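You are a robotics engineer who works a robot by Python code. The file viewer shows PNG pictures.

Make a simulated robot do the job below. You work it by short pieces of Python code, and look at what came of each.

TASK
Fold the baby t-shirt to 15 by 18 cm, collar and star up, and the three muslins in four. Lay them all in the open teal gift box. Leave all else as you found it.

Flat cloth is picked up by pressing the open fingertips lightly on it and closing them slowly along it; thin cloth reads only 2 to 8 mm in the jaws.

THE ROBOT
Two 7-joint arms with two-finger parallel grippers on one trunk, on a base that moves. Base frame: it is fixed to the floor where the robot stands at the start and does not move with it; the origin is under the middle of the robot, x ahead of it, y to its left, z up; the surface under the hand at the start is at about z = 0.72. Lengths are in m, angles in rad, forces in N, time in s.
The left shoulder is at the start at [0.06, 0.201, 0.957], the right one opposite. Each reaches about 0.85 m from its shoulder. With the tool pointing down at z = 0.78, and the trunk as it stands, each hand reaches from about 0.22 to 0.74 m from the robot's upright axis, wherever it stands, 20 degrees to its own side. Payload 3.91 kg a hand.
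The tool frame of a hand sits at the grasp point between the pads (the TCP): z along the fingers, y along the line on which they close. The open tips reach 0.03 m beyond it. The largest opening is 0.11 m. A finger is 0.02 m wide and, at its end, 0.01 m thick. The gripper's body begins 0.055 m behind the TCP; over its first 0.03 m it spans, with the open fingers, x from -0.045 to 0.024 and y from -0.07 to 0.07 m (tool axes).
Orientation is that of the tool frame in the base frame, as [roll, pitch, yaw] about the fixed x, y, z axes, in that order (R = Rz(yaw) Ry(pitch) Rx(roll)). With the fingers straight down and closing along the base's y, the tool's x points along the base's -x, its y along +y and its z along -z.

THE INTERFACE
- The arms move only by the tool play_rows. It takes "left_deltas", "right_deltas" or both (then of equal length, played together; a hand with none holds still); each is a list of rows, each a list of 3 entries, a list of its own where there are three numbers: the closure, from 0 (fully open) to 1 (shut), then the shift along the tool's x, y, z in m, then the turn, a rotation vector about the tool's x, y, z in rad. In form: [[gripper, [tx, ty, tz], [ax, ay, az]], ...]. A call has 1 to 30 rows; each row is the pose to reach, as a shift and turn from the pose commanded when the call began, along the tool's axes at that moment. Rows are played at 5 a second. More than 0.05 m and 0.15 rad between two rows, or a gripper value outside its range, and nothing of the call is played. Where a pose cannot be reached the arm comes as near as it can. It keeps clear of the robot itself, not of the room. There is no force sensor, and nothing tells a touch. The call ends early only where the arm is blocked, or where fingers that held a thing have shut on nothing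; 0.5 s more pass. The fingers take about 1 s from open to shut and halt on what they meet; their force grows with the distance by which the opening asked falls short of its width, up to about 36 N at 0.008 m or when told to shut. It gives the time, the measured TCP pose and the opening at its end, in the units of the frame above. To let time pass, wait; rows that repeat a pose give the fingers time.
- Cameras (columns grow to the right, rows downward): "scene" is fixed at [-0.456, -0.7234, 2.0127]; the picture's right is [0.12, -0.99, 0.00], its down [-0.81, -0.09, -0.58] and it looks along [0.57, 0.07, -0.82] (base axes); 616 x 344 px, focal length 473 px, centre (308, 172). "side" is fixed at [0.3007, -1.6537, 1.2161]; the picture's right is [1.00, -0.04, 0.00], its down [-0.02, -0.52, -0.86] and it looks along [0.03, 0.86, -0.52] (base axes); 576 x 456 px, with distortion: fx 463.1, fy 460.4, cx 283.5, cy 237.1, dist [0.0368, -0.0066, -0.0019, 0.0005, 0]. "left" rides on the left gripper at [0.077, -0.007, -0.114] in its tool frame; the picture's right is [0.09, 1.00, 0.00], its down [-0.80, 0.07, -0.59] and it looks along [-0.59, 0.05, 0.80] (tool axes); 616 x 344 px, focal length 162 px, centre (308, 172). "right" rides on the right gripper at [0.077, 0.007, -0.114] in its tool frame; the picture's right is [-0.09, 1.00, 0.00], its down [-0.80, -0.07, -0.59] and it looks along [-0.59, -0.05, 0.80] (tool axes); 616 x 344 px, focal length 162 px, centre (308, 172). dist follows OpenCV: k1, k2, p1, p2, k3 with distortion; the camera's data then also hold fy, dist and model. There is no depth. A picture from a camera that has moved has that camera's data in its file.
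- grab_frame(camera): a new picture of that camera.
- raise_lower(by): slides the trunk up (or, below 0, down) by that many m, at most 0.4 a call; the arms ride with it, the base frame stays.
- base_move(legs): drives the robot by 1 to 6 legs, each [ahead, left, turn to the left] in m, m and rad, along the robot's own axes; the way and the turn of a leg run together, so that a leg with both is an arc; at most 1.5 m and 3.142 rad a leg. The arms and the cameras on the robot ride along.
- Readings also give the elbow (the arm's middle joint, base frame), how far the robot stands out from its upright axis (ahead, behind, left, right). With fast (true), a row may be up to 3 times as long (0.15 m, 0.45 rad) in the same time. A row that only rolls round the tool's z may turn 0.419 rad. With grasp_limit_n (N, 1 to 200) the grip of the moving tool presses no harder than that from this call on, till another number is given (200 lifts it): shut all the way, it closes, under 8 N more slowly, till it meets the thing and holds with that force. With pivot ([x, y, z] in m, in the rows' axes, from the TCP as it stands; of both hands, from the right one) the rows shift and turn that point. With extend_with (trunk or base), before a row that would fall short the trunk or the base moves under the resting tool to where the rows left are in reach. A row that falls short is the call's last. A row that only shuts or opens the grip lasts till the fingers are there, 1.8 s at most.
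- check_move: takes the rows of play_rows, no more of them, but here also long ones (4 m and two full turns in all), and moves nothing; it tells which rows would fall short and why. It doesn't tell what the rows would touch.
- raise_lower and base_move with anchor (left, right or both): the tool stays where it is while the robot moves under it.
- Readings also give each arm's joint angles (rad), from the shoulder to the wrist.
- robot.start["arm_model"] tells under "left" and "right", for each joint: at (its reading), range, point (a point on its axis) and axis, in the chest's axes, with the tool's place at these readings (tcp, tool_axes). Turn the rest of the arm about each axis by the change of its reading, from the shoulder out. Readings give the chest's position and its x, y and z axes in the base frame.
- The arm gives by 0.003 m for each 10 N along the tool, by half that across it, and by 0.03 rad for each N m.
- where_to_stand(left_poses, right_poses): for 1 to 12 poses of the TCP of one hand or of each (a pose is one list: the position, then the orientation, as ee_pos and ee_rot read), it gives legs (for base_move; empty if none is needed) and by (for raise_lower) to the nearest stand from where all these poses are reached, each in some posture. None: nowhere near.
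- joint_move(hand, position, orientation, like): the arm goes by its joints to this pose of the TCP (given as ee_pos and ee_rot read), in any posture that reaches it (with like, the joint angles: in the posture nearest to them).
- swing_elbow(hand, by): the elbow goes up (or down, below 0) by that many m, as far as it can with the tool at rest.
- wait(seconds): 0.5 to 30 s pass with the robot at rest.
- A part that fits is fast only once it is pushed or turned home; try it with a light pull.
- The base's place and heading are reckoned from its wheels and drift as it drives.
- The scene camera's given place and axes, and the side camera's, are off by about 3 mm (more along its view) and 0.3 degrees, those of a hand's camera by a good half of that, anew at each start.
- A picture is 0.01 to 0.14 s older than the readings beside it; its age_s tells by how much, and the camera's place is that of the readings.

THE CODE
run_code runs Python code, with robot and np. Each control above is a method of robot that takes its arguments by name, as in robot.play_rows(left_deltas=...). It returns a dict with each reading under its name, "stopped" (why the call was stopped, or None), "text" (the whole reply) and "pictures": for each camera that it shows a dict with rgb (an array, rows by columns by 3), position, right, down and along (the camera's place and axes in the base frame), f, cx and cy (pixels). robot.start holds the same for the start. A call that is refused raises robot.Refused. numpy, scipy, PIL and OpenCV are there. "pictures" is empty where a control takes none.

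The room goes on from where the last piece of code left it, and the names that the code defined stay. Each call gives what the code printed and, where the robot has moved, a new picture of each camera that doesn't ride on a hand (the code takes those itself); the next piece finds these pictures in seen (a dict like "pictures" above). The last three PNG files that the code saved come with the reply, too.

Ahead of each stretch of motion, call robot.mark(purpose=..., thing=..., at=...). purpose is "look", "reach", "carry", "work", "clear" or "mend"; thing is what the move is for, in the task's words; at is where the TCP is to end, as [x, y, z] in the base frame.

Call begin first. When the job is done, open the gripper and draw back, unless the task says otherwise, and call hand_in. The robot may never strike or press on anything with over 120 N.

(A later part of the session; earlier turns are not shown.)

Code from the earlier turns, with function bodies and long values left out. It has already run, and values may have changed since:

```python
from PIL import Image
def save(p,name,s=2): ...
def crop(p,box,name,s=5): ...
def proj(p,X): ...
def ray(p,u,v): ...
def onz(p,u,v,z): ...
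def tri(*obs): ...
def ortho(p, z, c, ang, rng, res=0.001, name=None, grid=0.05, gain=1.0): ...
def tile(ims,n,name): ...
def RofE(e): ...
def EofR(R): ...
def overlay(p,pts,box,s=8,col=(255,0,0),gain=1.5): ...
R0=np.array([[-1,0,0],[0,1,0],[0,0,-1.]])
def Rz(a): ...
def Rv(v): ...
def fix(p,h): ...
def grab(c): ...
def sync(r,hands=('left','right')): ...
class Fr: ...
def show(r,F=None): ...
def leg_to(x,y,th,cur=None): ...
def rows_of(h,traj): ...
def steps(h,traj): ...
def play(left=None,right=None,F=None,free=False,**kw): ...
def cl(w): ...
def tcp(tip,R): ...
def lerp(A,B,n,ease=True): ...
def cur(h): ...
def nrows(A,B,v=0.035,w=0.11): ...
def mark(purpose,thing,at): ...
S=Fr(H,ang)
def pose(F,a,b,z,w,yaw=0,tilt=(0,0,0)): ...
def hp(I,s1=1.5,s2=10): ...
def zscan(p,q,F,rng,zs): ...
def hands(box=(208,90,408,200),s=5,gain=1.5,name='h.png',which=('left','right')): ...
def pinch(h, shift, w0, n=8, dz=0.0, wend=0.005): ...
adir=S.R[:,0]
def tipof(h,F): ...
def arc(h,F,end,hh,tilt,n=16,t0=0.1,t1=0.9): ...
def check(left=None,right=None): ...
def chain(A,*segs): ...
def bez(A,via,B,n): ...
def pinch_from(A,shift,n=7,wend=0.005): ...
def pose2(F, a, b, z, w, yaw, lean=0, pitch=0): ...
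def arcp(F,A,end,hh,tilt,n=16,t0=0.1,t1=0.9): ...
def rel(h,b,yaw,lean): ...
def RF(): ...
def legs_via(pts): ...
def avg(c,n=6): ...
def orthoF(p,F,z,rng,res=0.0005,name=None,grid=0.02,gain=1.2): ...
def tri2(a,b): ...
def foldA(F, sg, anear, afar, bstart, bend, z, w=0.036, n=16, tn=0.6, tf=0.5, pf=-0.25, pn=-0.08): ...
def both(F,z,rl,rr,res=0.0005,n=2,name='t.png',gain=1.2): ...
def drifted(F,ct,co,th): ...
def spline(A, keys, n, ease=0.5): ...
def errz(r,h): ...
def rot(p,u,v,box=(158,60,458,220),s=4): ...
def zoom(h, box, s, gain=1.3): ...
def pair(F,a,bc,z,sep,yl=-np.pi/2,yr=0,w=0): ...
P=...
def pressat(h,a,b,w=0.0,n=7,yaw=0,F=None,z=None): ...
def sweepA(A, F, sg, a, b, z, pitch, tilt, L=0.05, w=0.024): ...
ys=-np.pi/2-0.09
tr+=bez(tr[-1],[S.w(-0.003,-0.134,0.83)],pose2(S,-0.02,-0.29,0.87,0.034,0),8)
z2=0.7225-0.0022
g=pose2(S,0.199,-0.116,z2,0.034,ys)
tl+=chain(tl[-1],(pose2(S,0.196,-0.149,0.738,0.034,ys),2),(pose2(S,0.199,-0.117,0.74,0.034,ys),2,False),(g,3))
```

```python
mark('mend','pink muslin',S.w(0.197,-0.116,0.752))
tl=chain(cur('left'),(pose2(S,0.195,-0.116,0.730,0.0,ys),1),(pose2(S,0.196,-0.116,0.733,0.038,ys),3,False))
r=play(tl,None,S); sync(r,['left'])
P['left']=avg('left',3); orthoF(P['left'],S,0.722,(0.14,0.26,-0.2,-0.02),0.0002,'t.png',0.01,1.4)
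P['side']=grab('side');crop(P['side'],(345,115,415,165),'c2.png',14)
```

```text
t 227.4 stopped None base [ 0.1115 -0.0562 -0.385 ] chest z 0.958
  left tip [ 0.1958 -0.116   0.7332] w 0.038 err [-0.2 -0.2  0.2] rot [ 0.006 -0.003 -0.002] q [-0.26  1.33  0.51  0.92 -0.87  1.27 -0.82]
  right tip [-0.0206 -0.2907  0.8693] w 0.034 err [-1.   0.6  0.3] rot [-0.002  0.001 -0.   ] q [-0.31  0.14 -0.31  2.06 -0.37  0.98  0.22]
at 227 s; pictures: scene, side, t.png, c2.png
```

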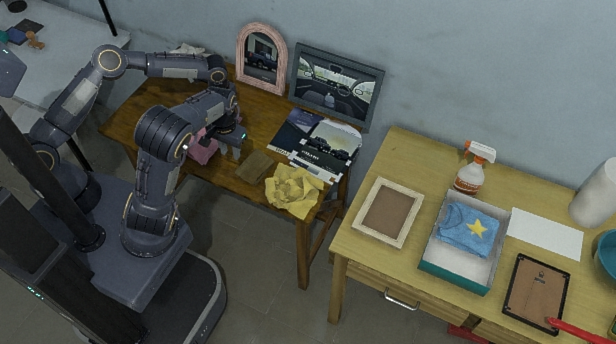

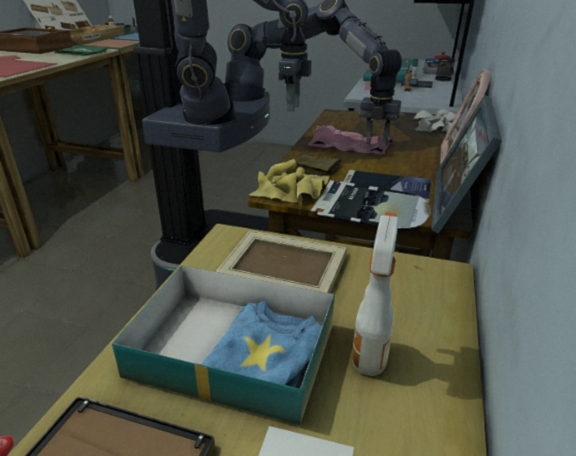

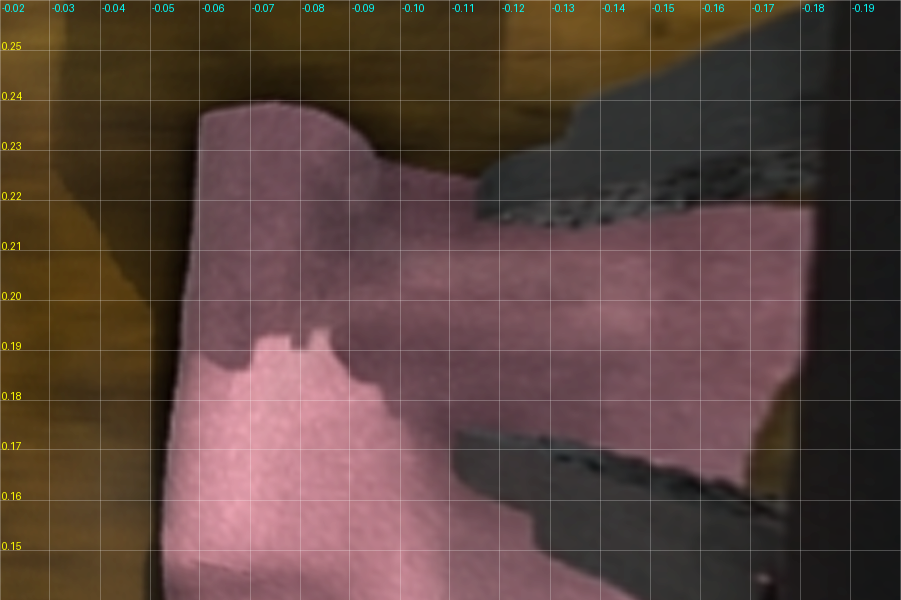

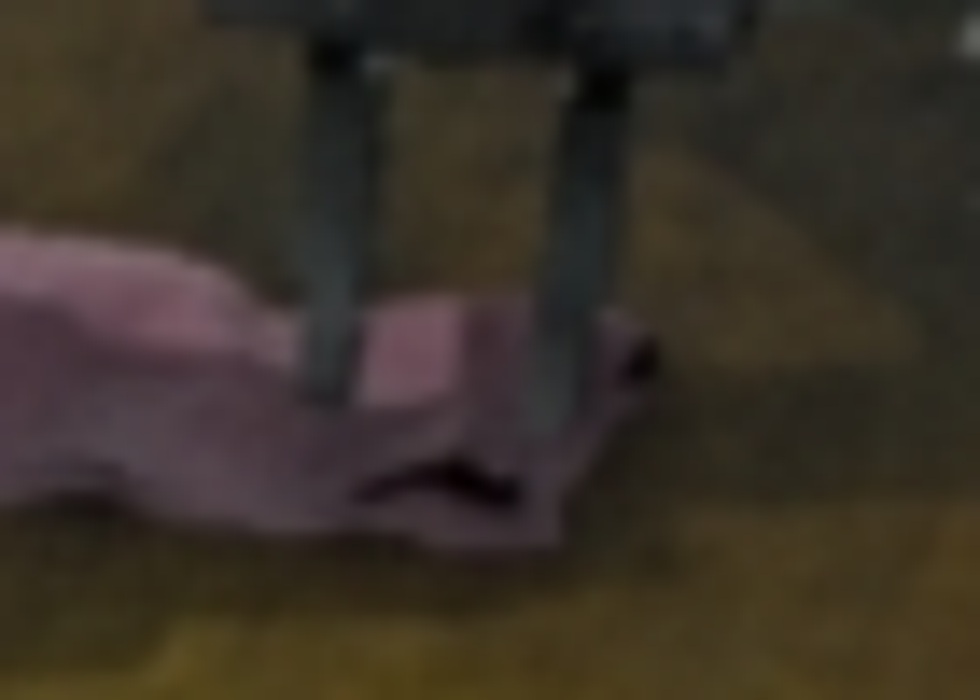

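```python
pt=0.018
g0=pose2(S,0.2065,-0.124,0.733,0.044,ys,0,pt); g=pose2(S,0.2065,-0.124,0.7192,0.044,ys,0,pt)
yd=-S.R@Rz(-0.09)@np.array([1,0,0.])
tl=chain(cur('left'),(g0,2,False),(g,2))+[g]+pinch_from(g,yd*0.95,10)
r=play(tl,None,S)
hands(s=4,gain=1.4,which=('left',))
P['side']=grab('side');crop(P['side'],(345,115,415,165),'c2.png',14)
P['right']=grab('right'); orthoF(P['right'],S,0.724,(-0.06,0.2,-0.22,0.0),0.0004,'c1.png',0.02,1.3)
```

```text
t 231.0 stopped None base [ 0.1115 -0.0562 -0.385 ] chest z 0.958
  left tip [ 0.1895 -0.1233  0.7214] w 0.0037 err [ 1.4 -0.9  2.2] rot [-0.002 -0.001 -0.   ] q [-0.26  1.35  0.5   0.92 -0.86  1.25 -0.81]
  right tip [-0.0207 -0.2907  0.8693] w 0.034 err [-1.1  0.5  0.3] rot [-0.002  0.001 -0.   ] q [-0.31  0.14 -0.31  2.06 -0.37  0.98  0.22]
at 231 s; pictures: scene, side, h.png, c2.png, c1.png
```

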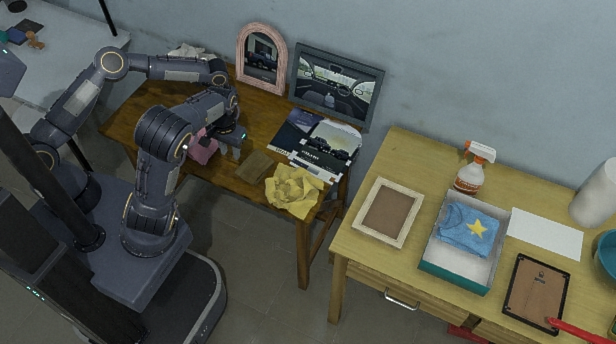

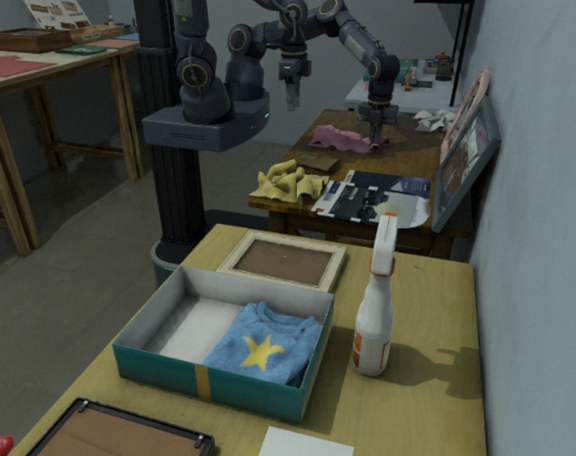

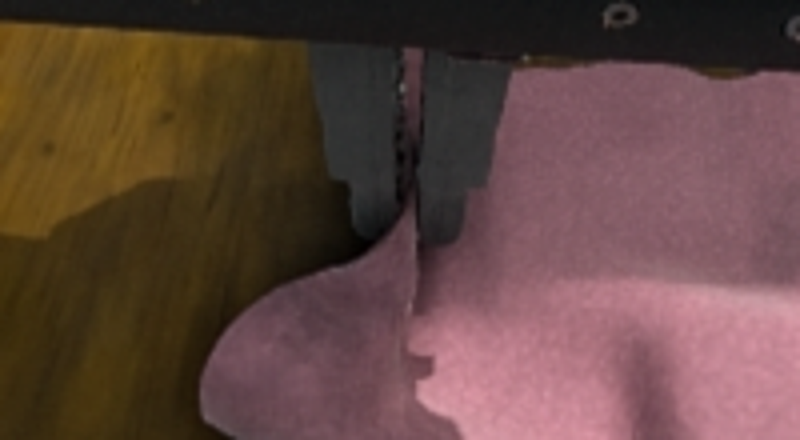

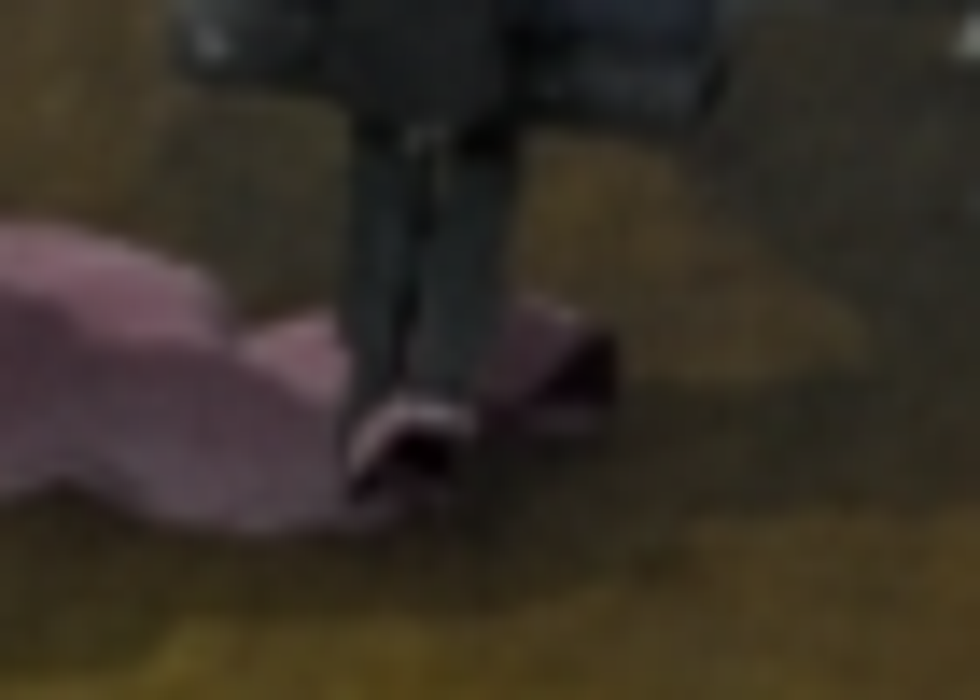

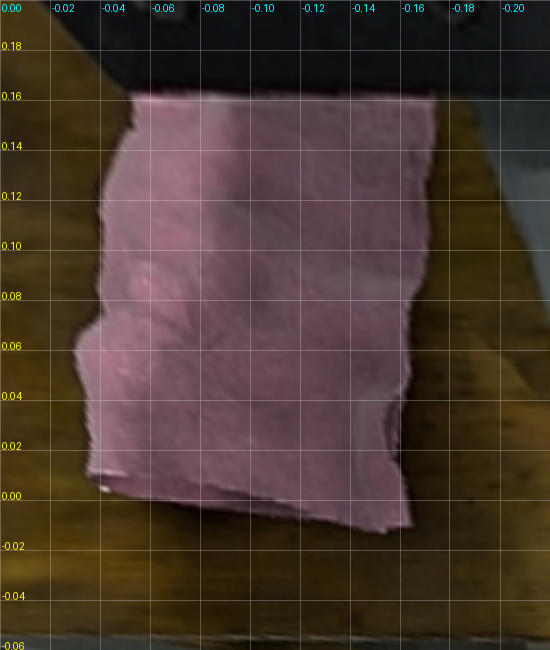

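```python
al=arcp(S,cur('left'),(0.028,-0.108,0.741),0.066,Rz(-0.09)@np.array([0,-0.55,0]),16)
if check(al):
    mark('work','pink muslin',al[-1][0])
    r=play(al,None,S,free=True)
    both(S,0.724,(-0.06,0.16,-0.22,0.0),(-0.06,0.16,-0.22,0.0),0.0003,2,'t.png',1.3)
    P['side']=grab('side');crop(P['side'],(295,105,385,165),'c2.png',12)
```

```text
check: every row is in reach {'left': array([0.019, 0.053])} 16
t 234.7 stopped None base [ 0.1115 -0.0562 -0.385 ] chest z 0.957
  left tip [ 0.0277 -0.1083  0.7406] w 0.0025 err [-0.3 -0.2 -0.5] rot [-0.005  0.002  0.006] q [-0.59  0.93  0.24  2.04 -1.68  0.74  0.57]
  right tip [-0.0206 -0.2907  0.8693] w 0.034 err [-1.   0.6  0.3] rot [-0.002  0.001 -0.   ] q [-0.31  0.14 -0.3   2.05 -0.37  0.99  0.22]
at 235 s; pictures: scene, side, t.png, c2.png
```

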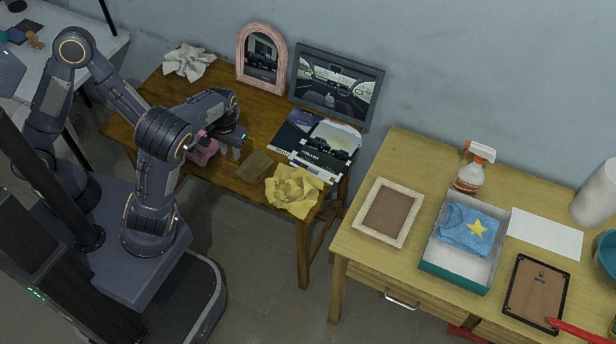

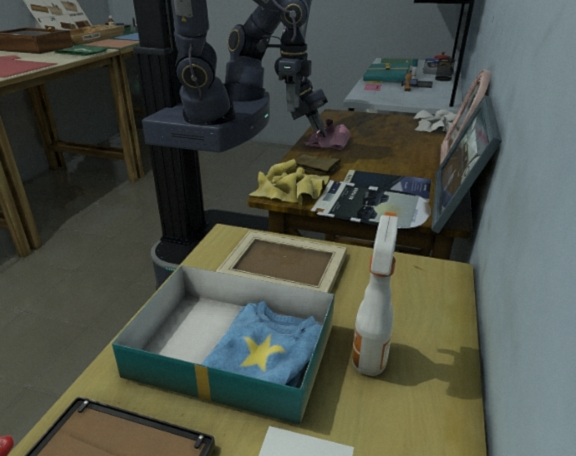

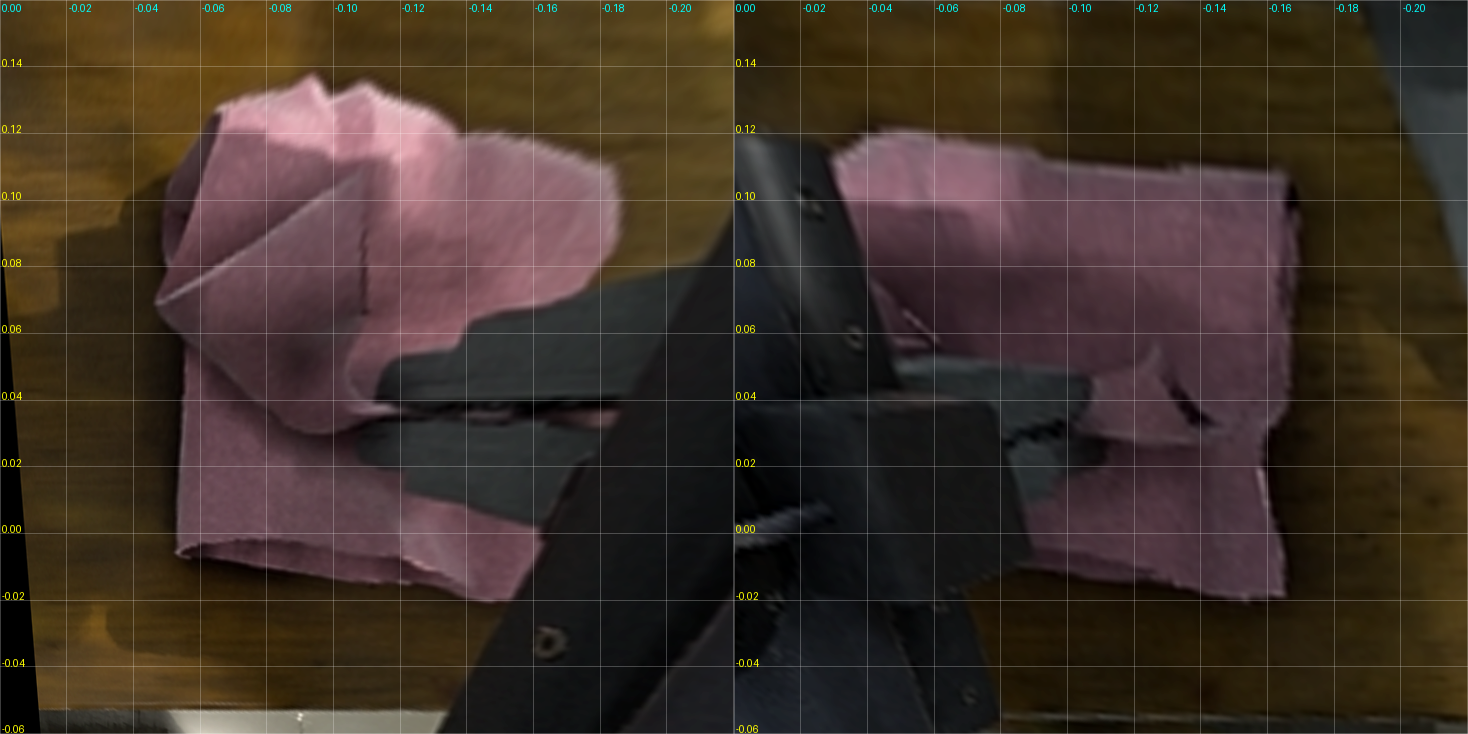

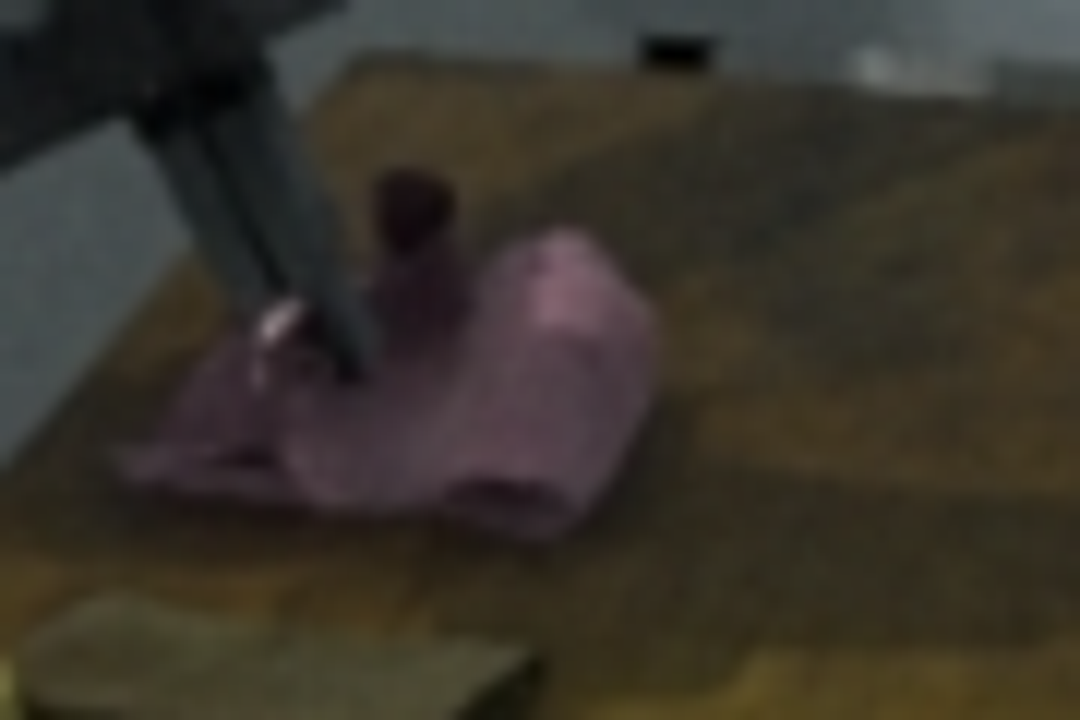

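```python
def pB(a,b,z,w,pitch=0,yaw=None,F=None): 
    F=F or S; yaw=ys if yaw is None else yaw
    R=F.R@Rz(yaw+np.pi/2)@Rv([0,pitch,0])@Rz(-np.pi/2)@R0
    return (tcp(F.w(a,b,z),R),R,cl(w))
tl=chain(cur('left'),(pB(0.021,-0.107,0.738,0.0,-0.55),2),(pB(0.022,-0.107,0.738,0.014,-0.44),2,False),(pB(0.020,-0.107,0.735,0.026,-0.24),2,False),(pB(0.002,-0.105,0.731,0.026,-0.03),3,False),(pB(-0.016,-0.103,0.729,0.026,0.0),2,False),(pB(-0.016,-0.103,0.7215,0.026,0.0),2))
tl+=[tl[-1]]*2
tl+=chain(tl[-1],(pB(-0.016,-0.103,0.75,0.026),2),(pB(0.03,-0.085,0.80,0.026),4))
if check(tl):
    mark('work','pink muslin',S.w(-0.016,-0.103,0.752))
    r=play(tl,None,S,free=True)
    both(S,0.726,(-0.06,0.16,-0.22,0.0),(-0.06,0.16,-0.22,0.0),0.0003,2,'t.png',1.3)
    P['side']=grab('side');crop(P['side'],(295,105,385,165),'c2.png',12)
```

```text
check: every row is in reach {'left': array([0.021, 0.1  ])} 21
t 239.3 stopped None base [ 0.1115 -0.0562 -0.385 ] chest z 0.957
  left tip [ 0.0309 -0.0853  0.8006] w 0.026 err [ 0.8 -0.4  0.6] rot [ 0.002 -0.005 -0.006] q [-0.24  0.88  0.56  1.69 -0.81  1.09 -0.45]
  right tip [-0.0207 -0.2906  0.8693] w 0.034 err [-1.   0.7  0.3] rot [-0.002  0.001 -0.   ] q [-0.31  0.14 -0.3   2.05 -0.37  0.99  0.22]
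at 239 s; pictures: scene, side, t.png, c2.png
```

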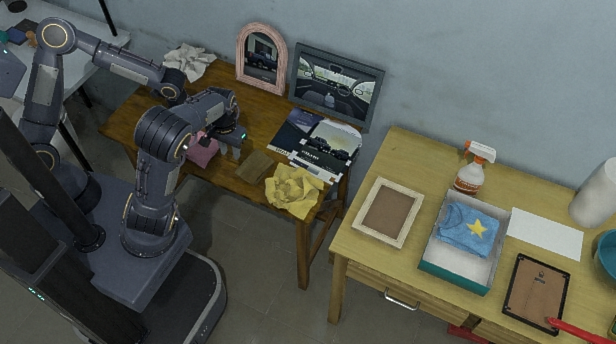

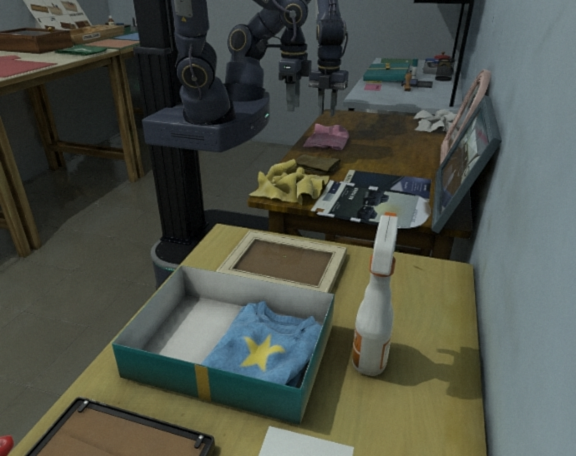

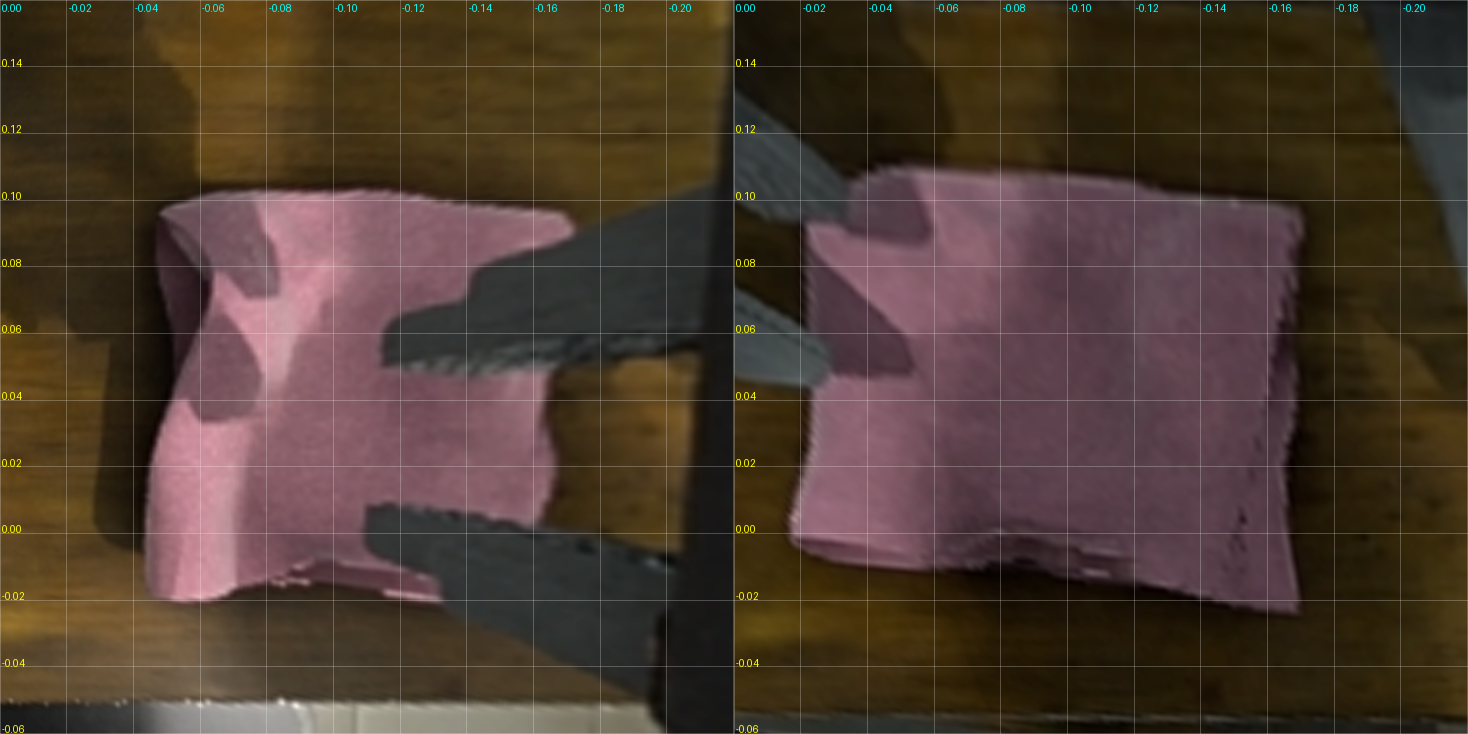

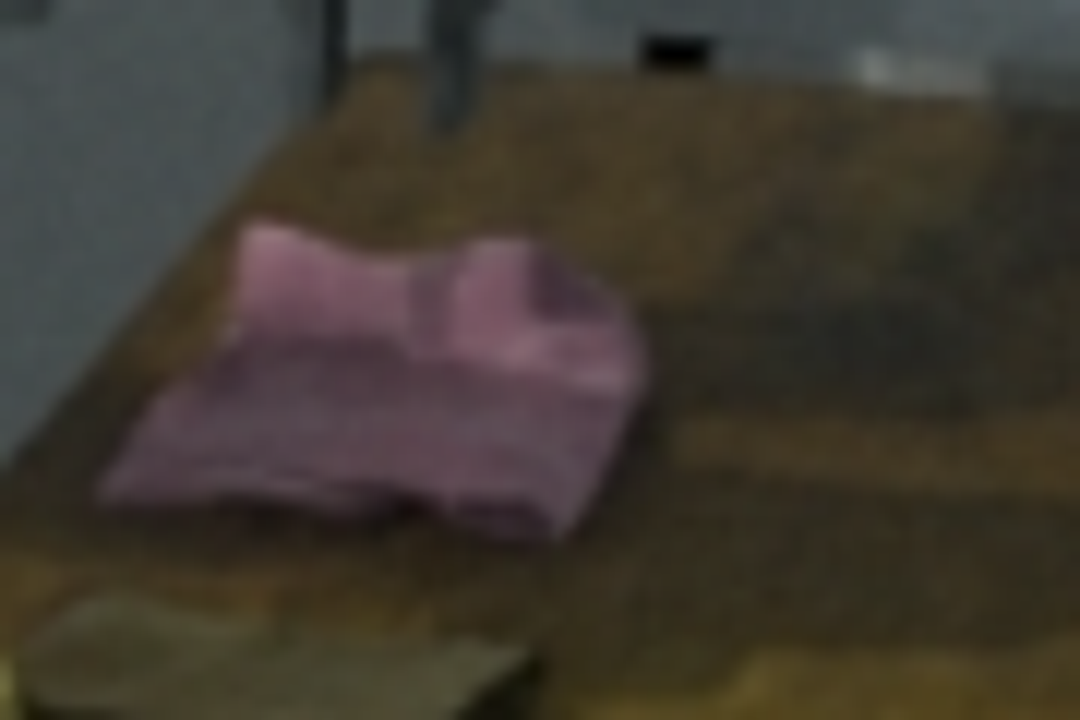

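```python
for c in ['scene','side','left','right']: grab(c)
```

```text
at 239 s; pictures: none, as the robot has not moved
```

```python
for c in ['scene','side','left','right']: P[c]=avg(c,4)
tile([Image.fromarray(P[c]['rgb']).resize((P[c]['rgb'].shape[1]*3//2,P[c]['rgb'].shape[0]*3//2),Image.BICUBIC) for c in ['scene','side','left','right']],2,'all.png')
both(S,0.722,(-0.1,0.5,-0.35,0.3),(-0.1,0.5,-0.62,0.03),res=0.0008,name='t.png')
crop(P['side'],(295,90,455,180),'c.png',s=7)
```

```text
at 239 s; pictures: all.png, t.png, c.png
```

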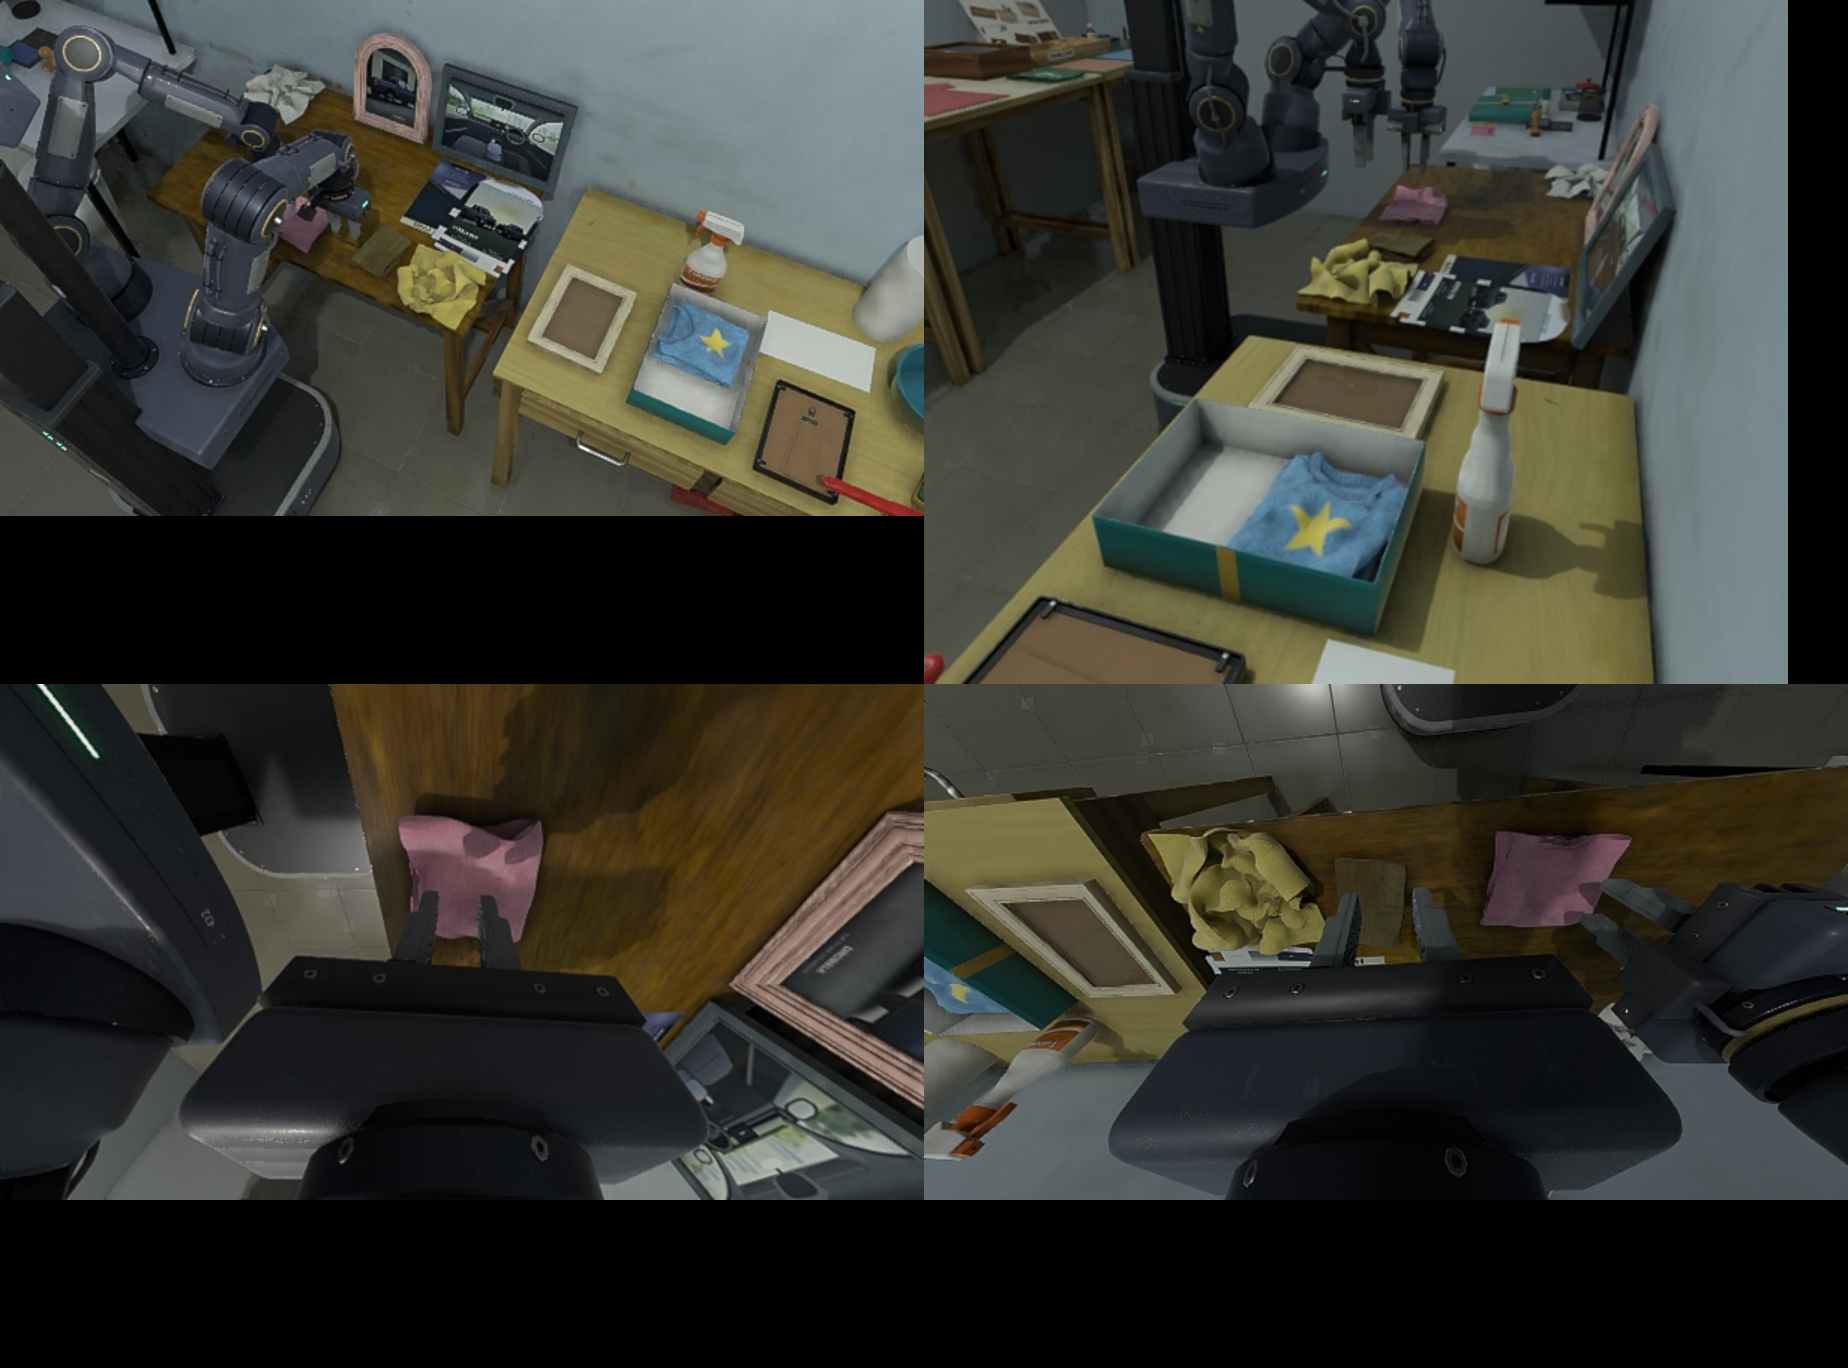

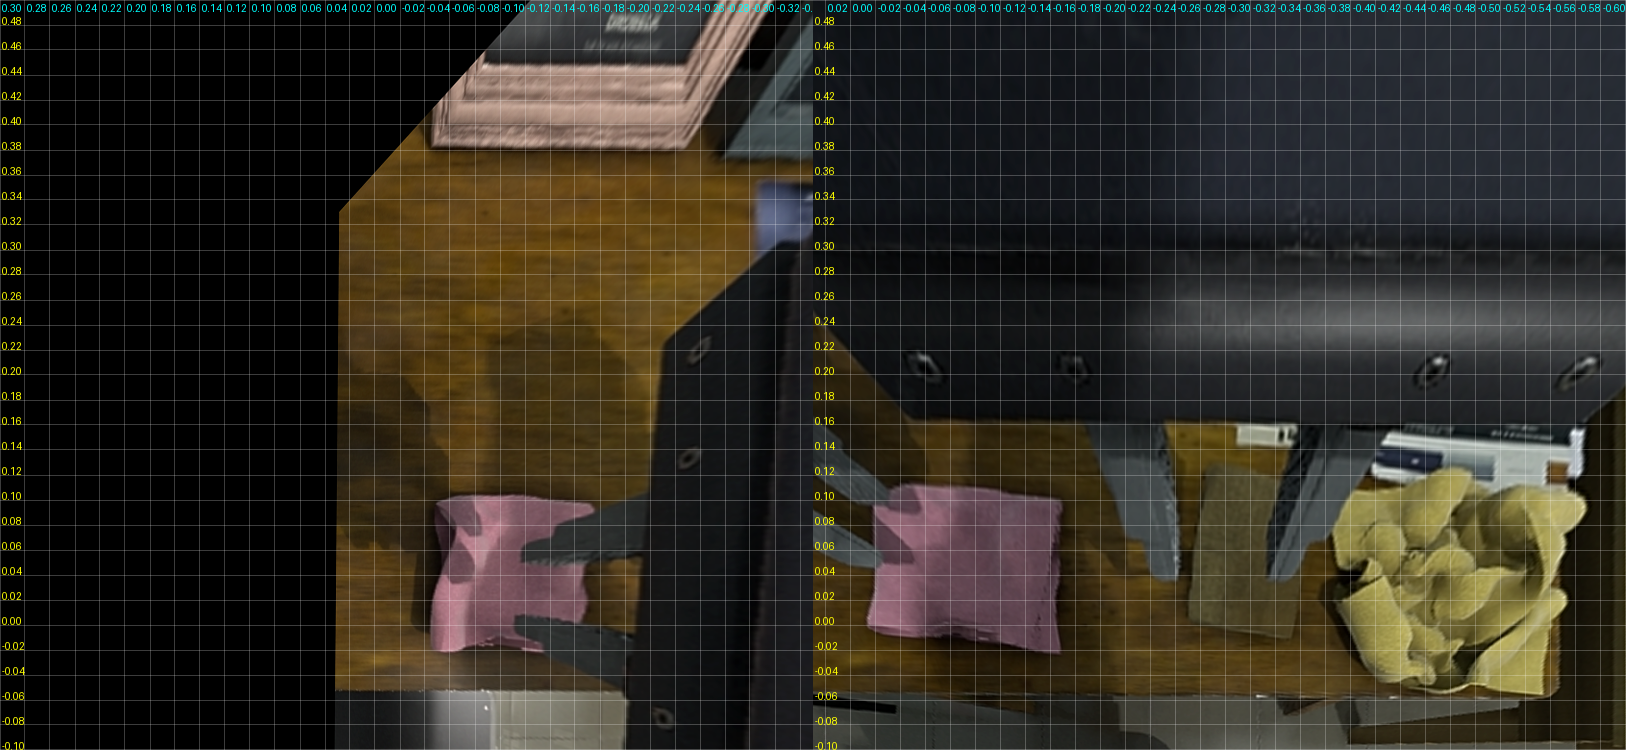

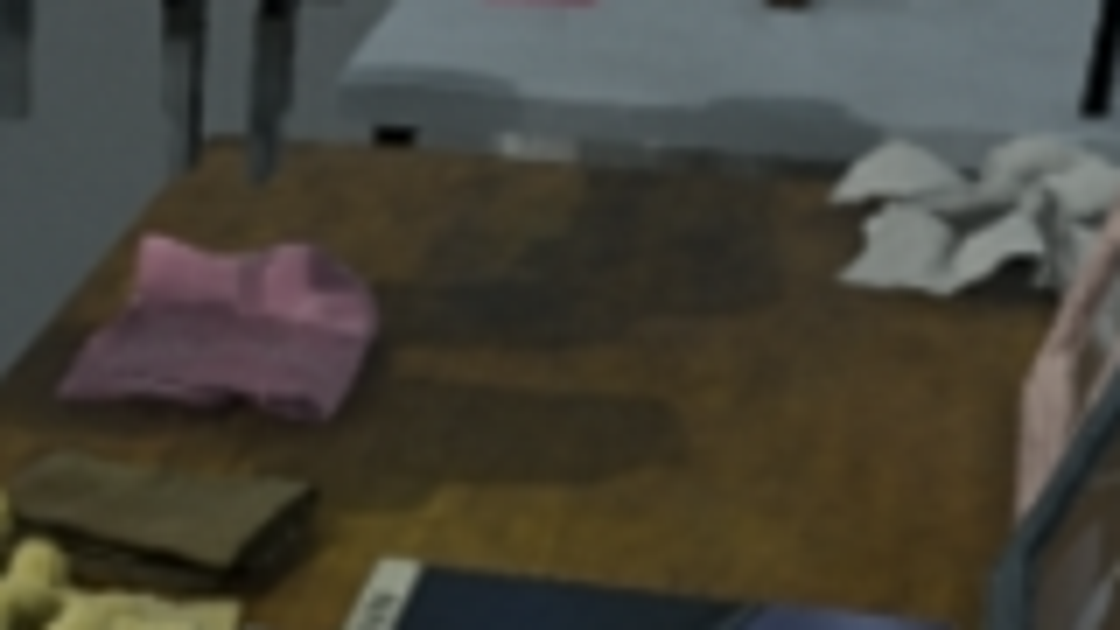

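```python
mark('work','pink muslin',S.w(0.042,-0.056,0.752))
A=cur('left'); y=-np.pi/2
g=pB(0.042,-0.056,0.762,0.058,0,y); d=pB(0.042,-0.056,0.7215,0.058,0,y)
L=bez(A,[g[0]+[0,0,0.025]],g,5)+lerp(g,d,5)+[d]*2
if check(L): r=play(L,F=S); print(errz(r,'left'))
hands(which=('left',),box=(208,70,408,200))
```

```text
check: every row is in reach {'left': array([0.013, 0.025])} 12
t 242.5 stopped None base [ 0.1115 -0.0562 -0.385 ] chest z 0.957
  left tip [ 0.0416 -0.0562  0.7227] w 0.0575 err [-0.3 -0.1  1.2] rot [-0.002  0.007  0.006] q [-0.16  0.98  0.46  1.74 -0.93  0.91 -0.35]
  right tip [-0.0206 -0.2904  0.8693] w 0.034 err [-1.   0.8  0.3] rot [-0.002  0.001 -0.   ] q [-0.31  0.14 -0.3   2.05 -0.37  0.99  0.22]
0.0011999999999999789
at 242 s; pictures: scene, side, h.png
```

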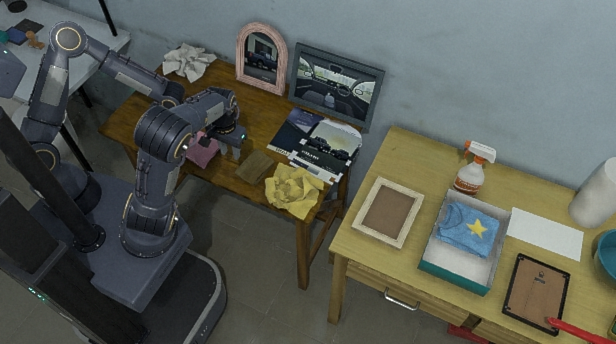

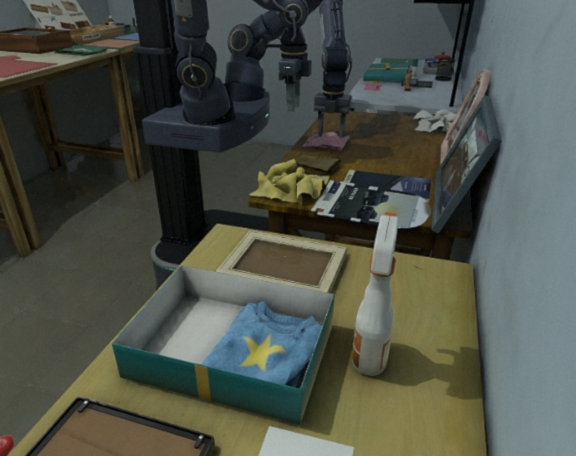

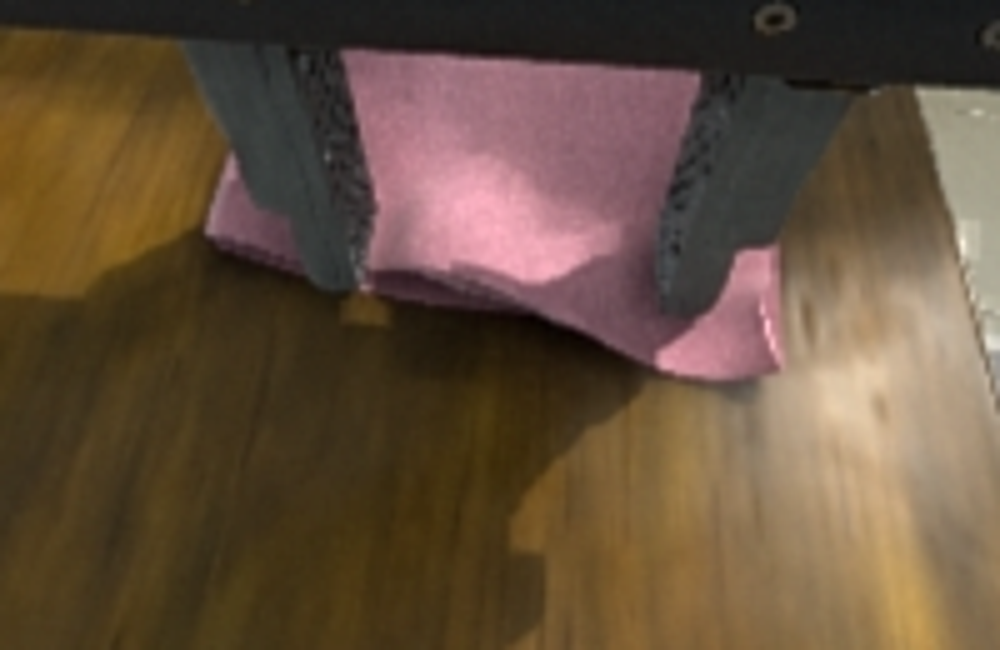

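```python
mark('reach','pink muslin',S.w(0.089,-0.107,0.785))
A=cur('left')
g=pB(0.089,-0.107,0.757,0.038,0.018,y)
L=bez(A,[A[0]+[0,0,0.05],g[0]+[0,0,0.015]],g,8)
L=[(p,R,(A[2] if i<2 else c)) for i,(p,R,c) in enumerate(L)]
if check(L): r=play(L,F=S)
both(S,0.724,(-0.05,0.15,-0.2,0.0),(-0.05,0.15,-0.2,0.0),res=0.0003,name='t.png')
crop(avg('side',4),(295,110,375,165),'c.png',s=12)
```

```text
check: every row is in reach {'left': array([0.017, 0.003])} 8
t 244.5 stopped None base [ 0.1115 -0.0562 -0.385 ] chest z 0.957
  left tip [ 0.088  -0.1072  0.7562] w 0.0375 err [-0.9 -0.1 -0.8] rot [-0.003  0.004  0.006] q [-0.25  1.07  0.5   1.44 -0.83  1.11 -0.47]
  right tip [-0.0207 -0.2906  0.8693] w 0.034 err [-1.   0.7  0.3] rot [-0.002  0.001 -0.   ] q [-0.31  0.14 -0.3   2.05 -0.37  0.99  0.22]
at 244 s; pictures: scene, side, t.png, c.png
```

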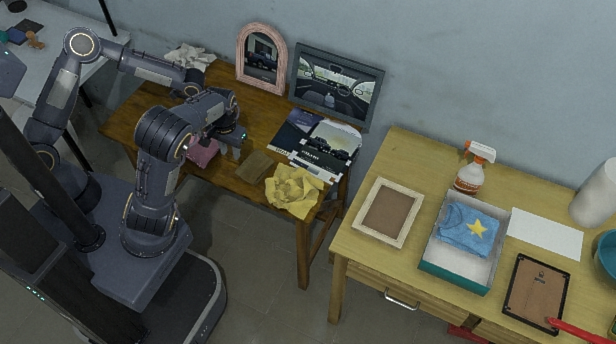

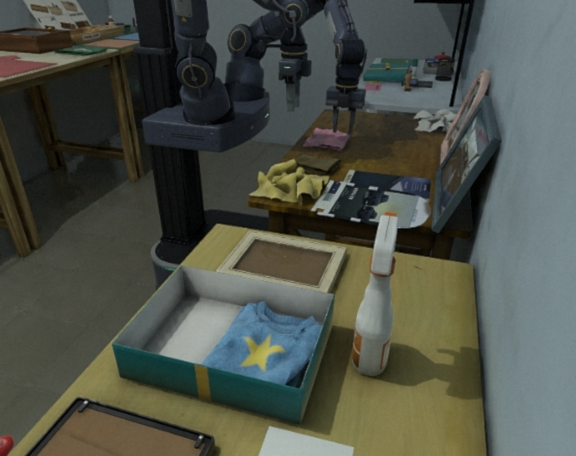

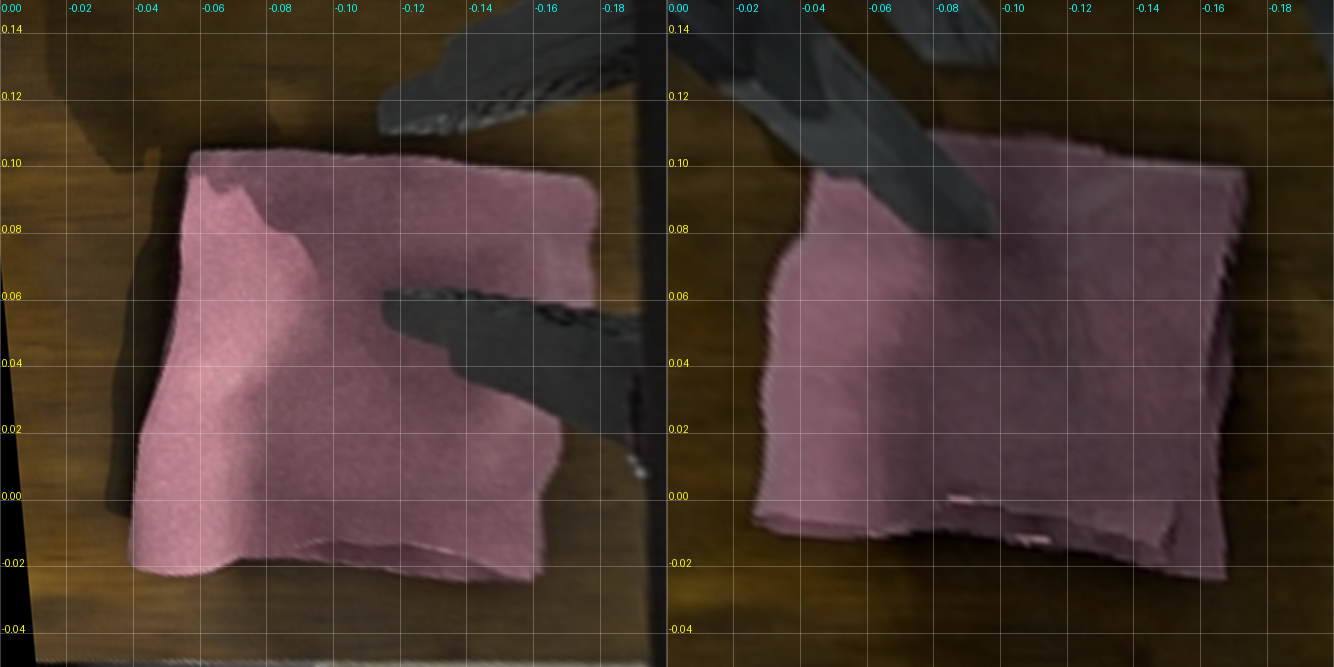

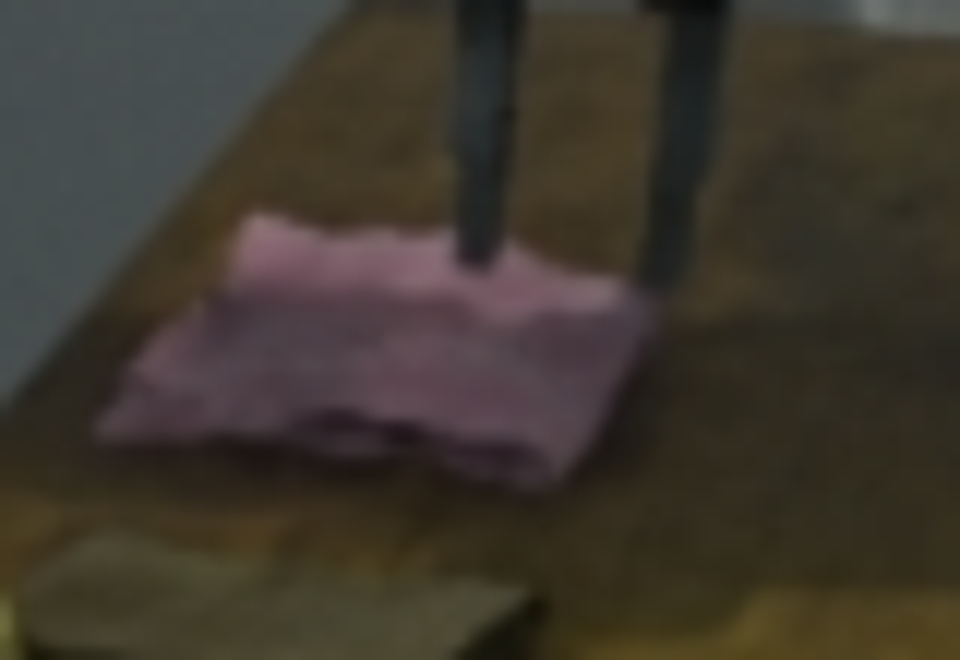

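```python
mark('reach','pink muslin',S.w(0.089,-0.109,0.75))
A=cur('left')
d=pB(0.0895,-0.109,0.7196,0.038,0.03,y)
L=lerp(A,d,5)+pinch_from(d,-adir*0.95,9,wend=0.008)
if check(L): r=play(L,F=S)
hands(which=('left',),box=(208,70,408,200))
P['right']=grab('right'); orthoF(P['right'],S,0.724,(-0.05,0.15,-0.2,0.0),0.0003,'t.png')
```

```text
check: every row is in reach {'left': array([0.01 , 0.003])} 15
t 248.3 stopped None base [ 0.1115 -0.0562 -0.385 ] chest z 0.957
  left tip [ 0.0764 -0.1092  0.7222] w 0.0027 err [ 1.2 -0.1  2.6] rot [-0.004  0.003  0.006] q [-0.24  1.13  0.49  1.47 -0.87  1.04 -0.42]
  right tip [-0.0207 -0.2906  0.8693] w 0.034 err [-1.   0.7  0.3] rot [-0.002  0.001 -0.   ] q [-0.31  0.14 -0.3   2.05 -0.37  0.99  0.22]
at 248 s; pictures: scene, side, h.png, t.png
```

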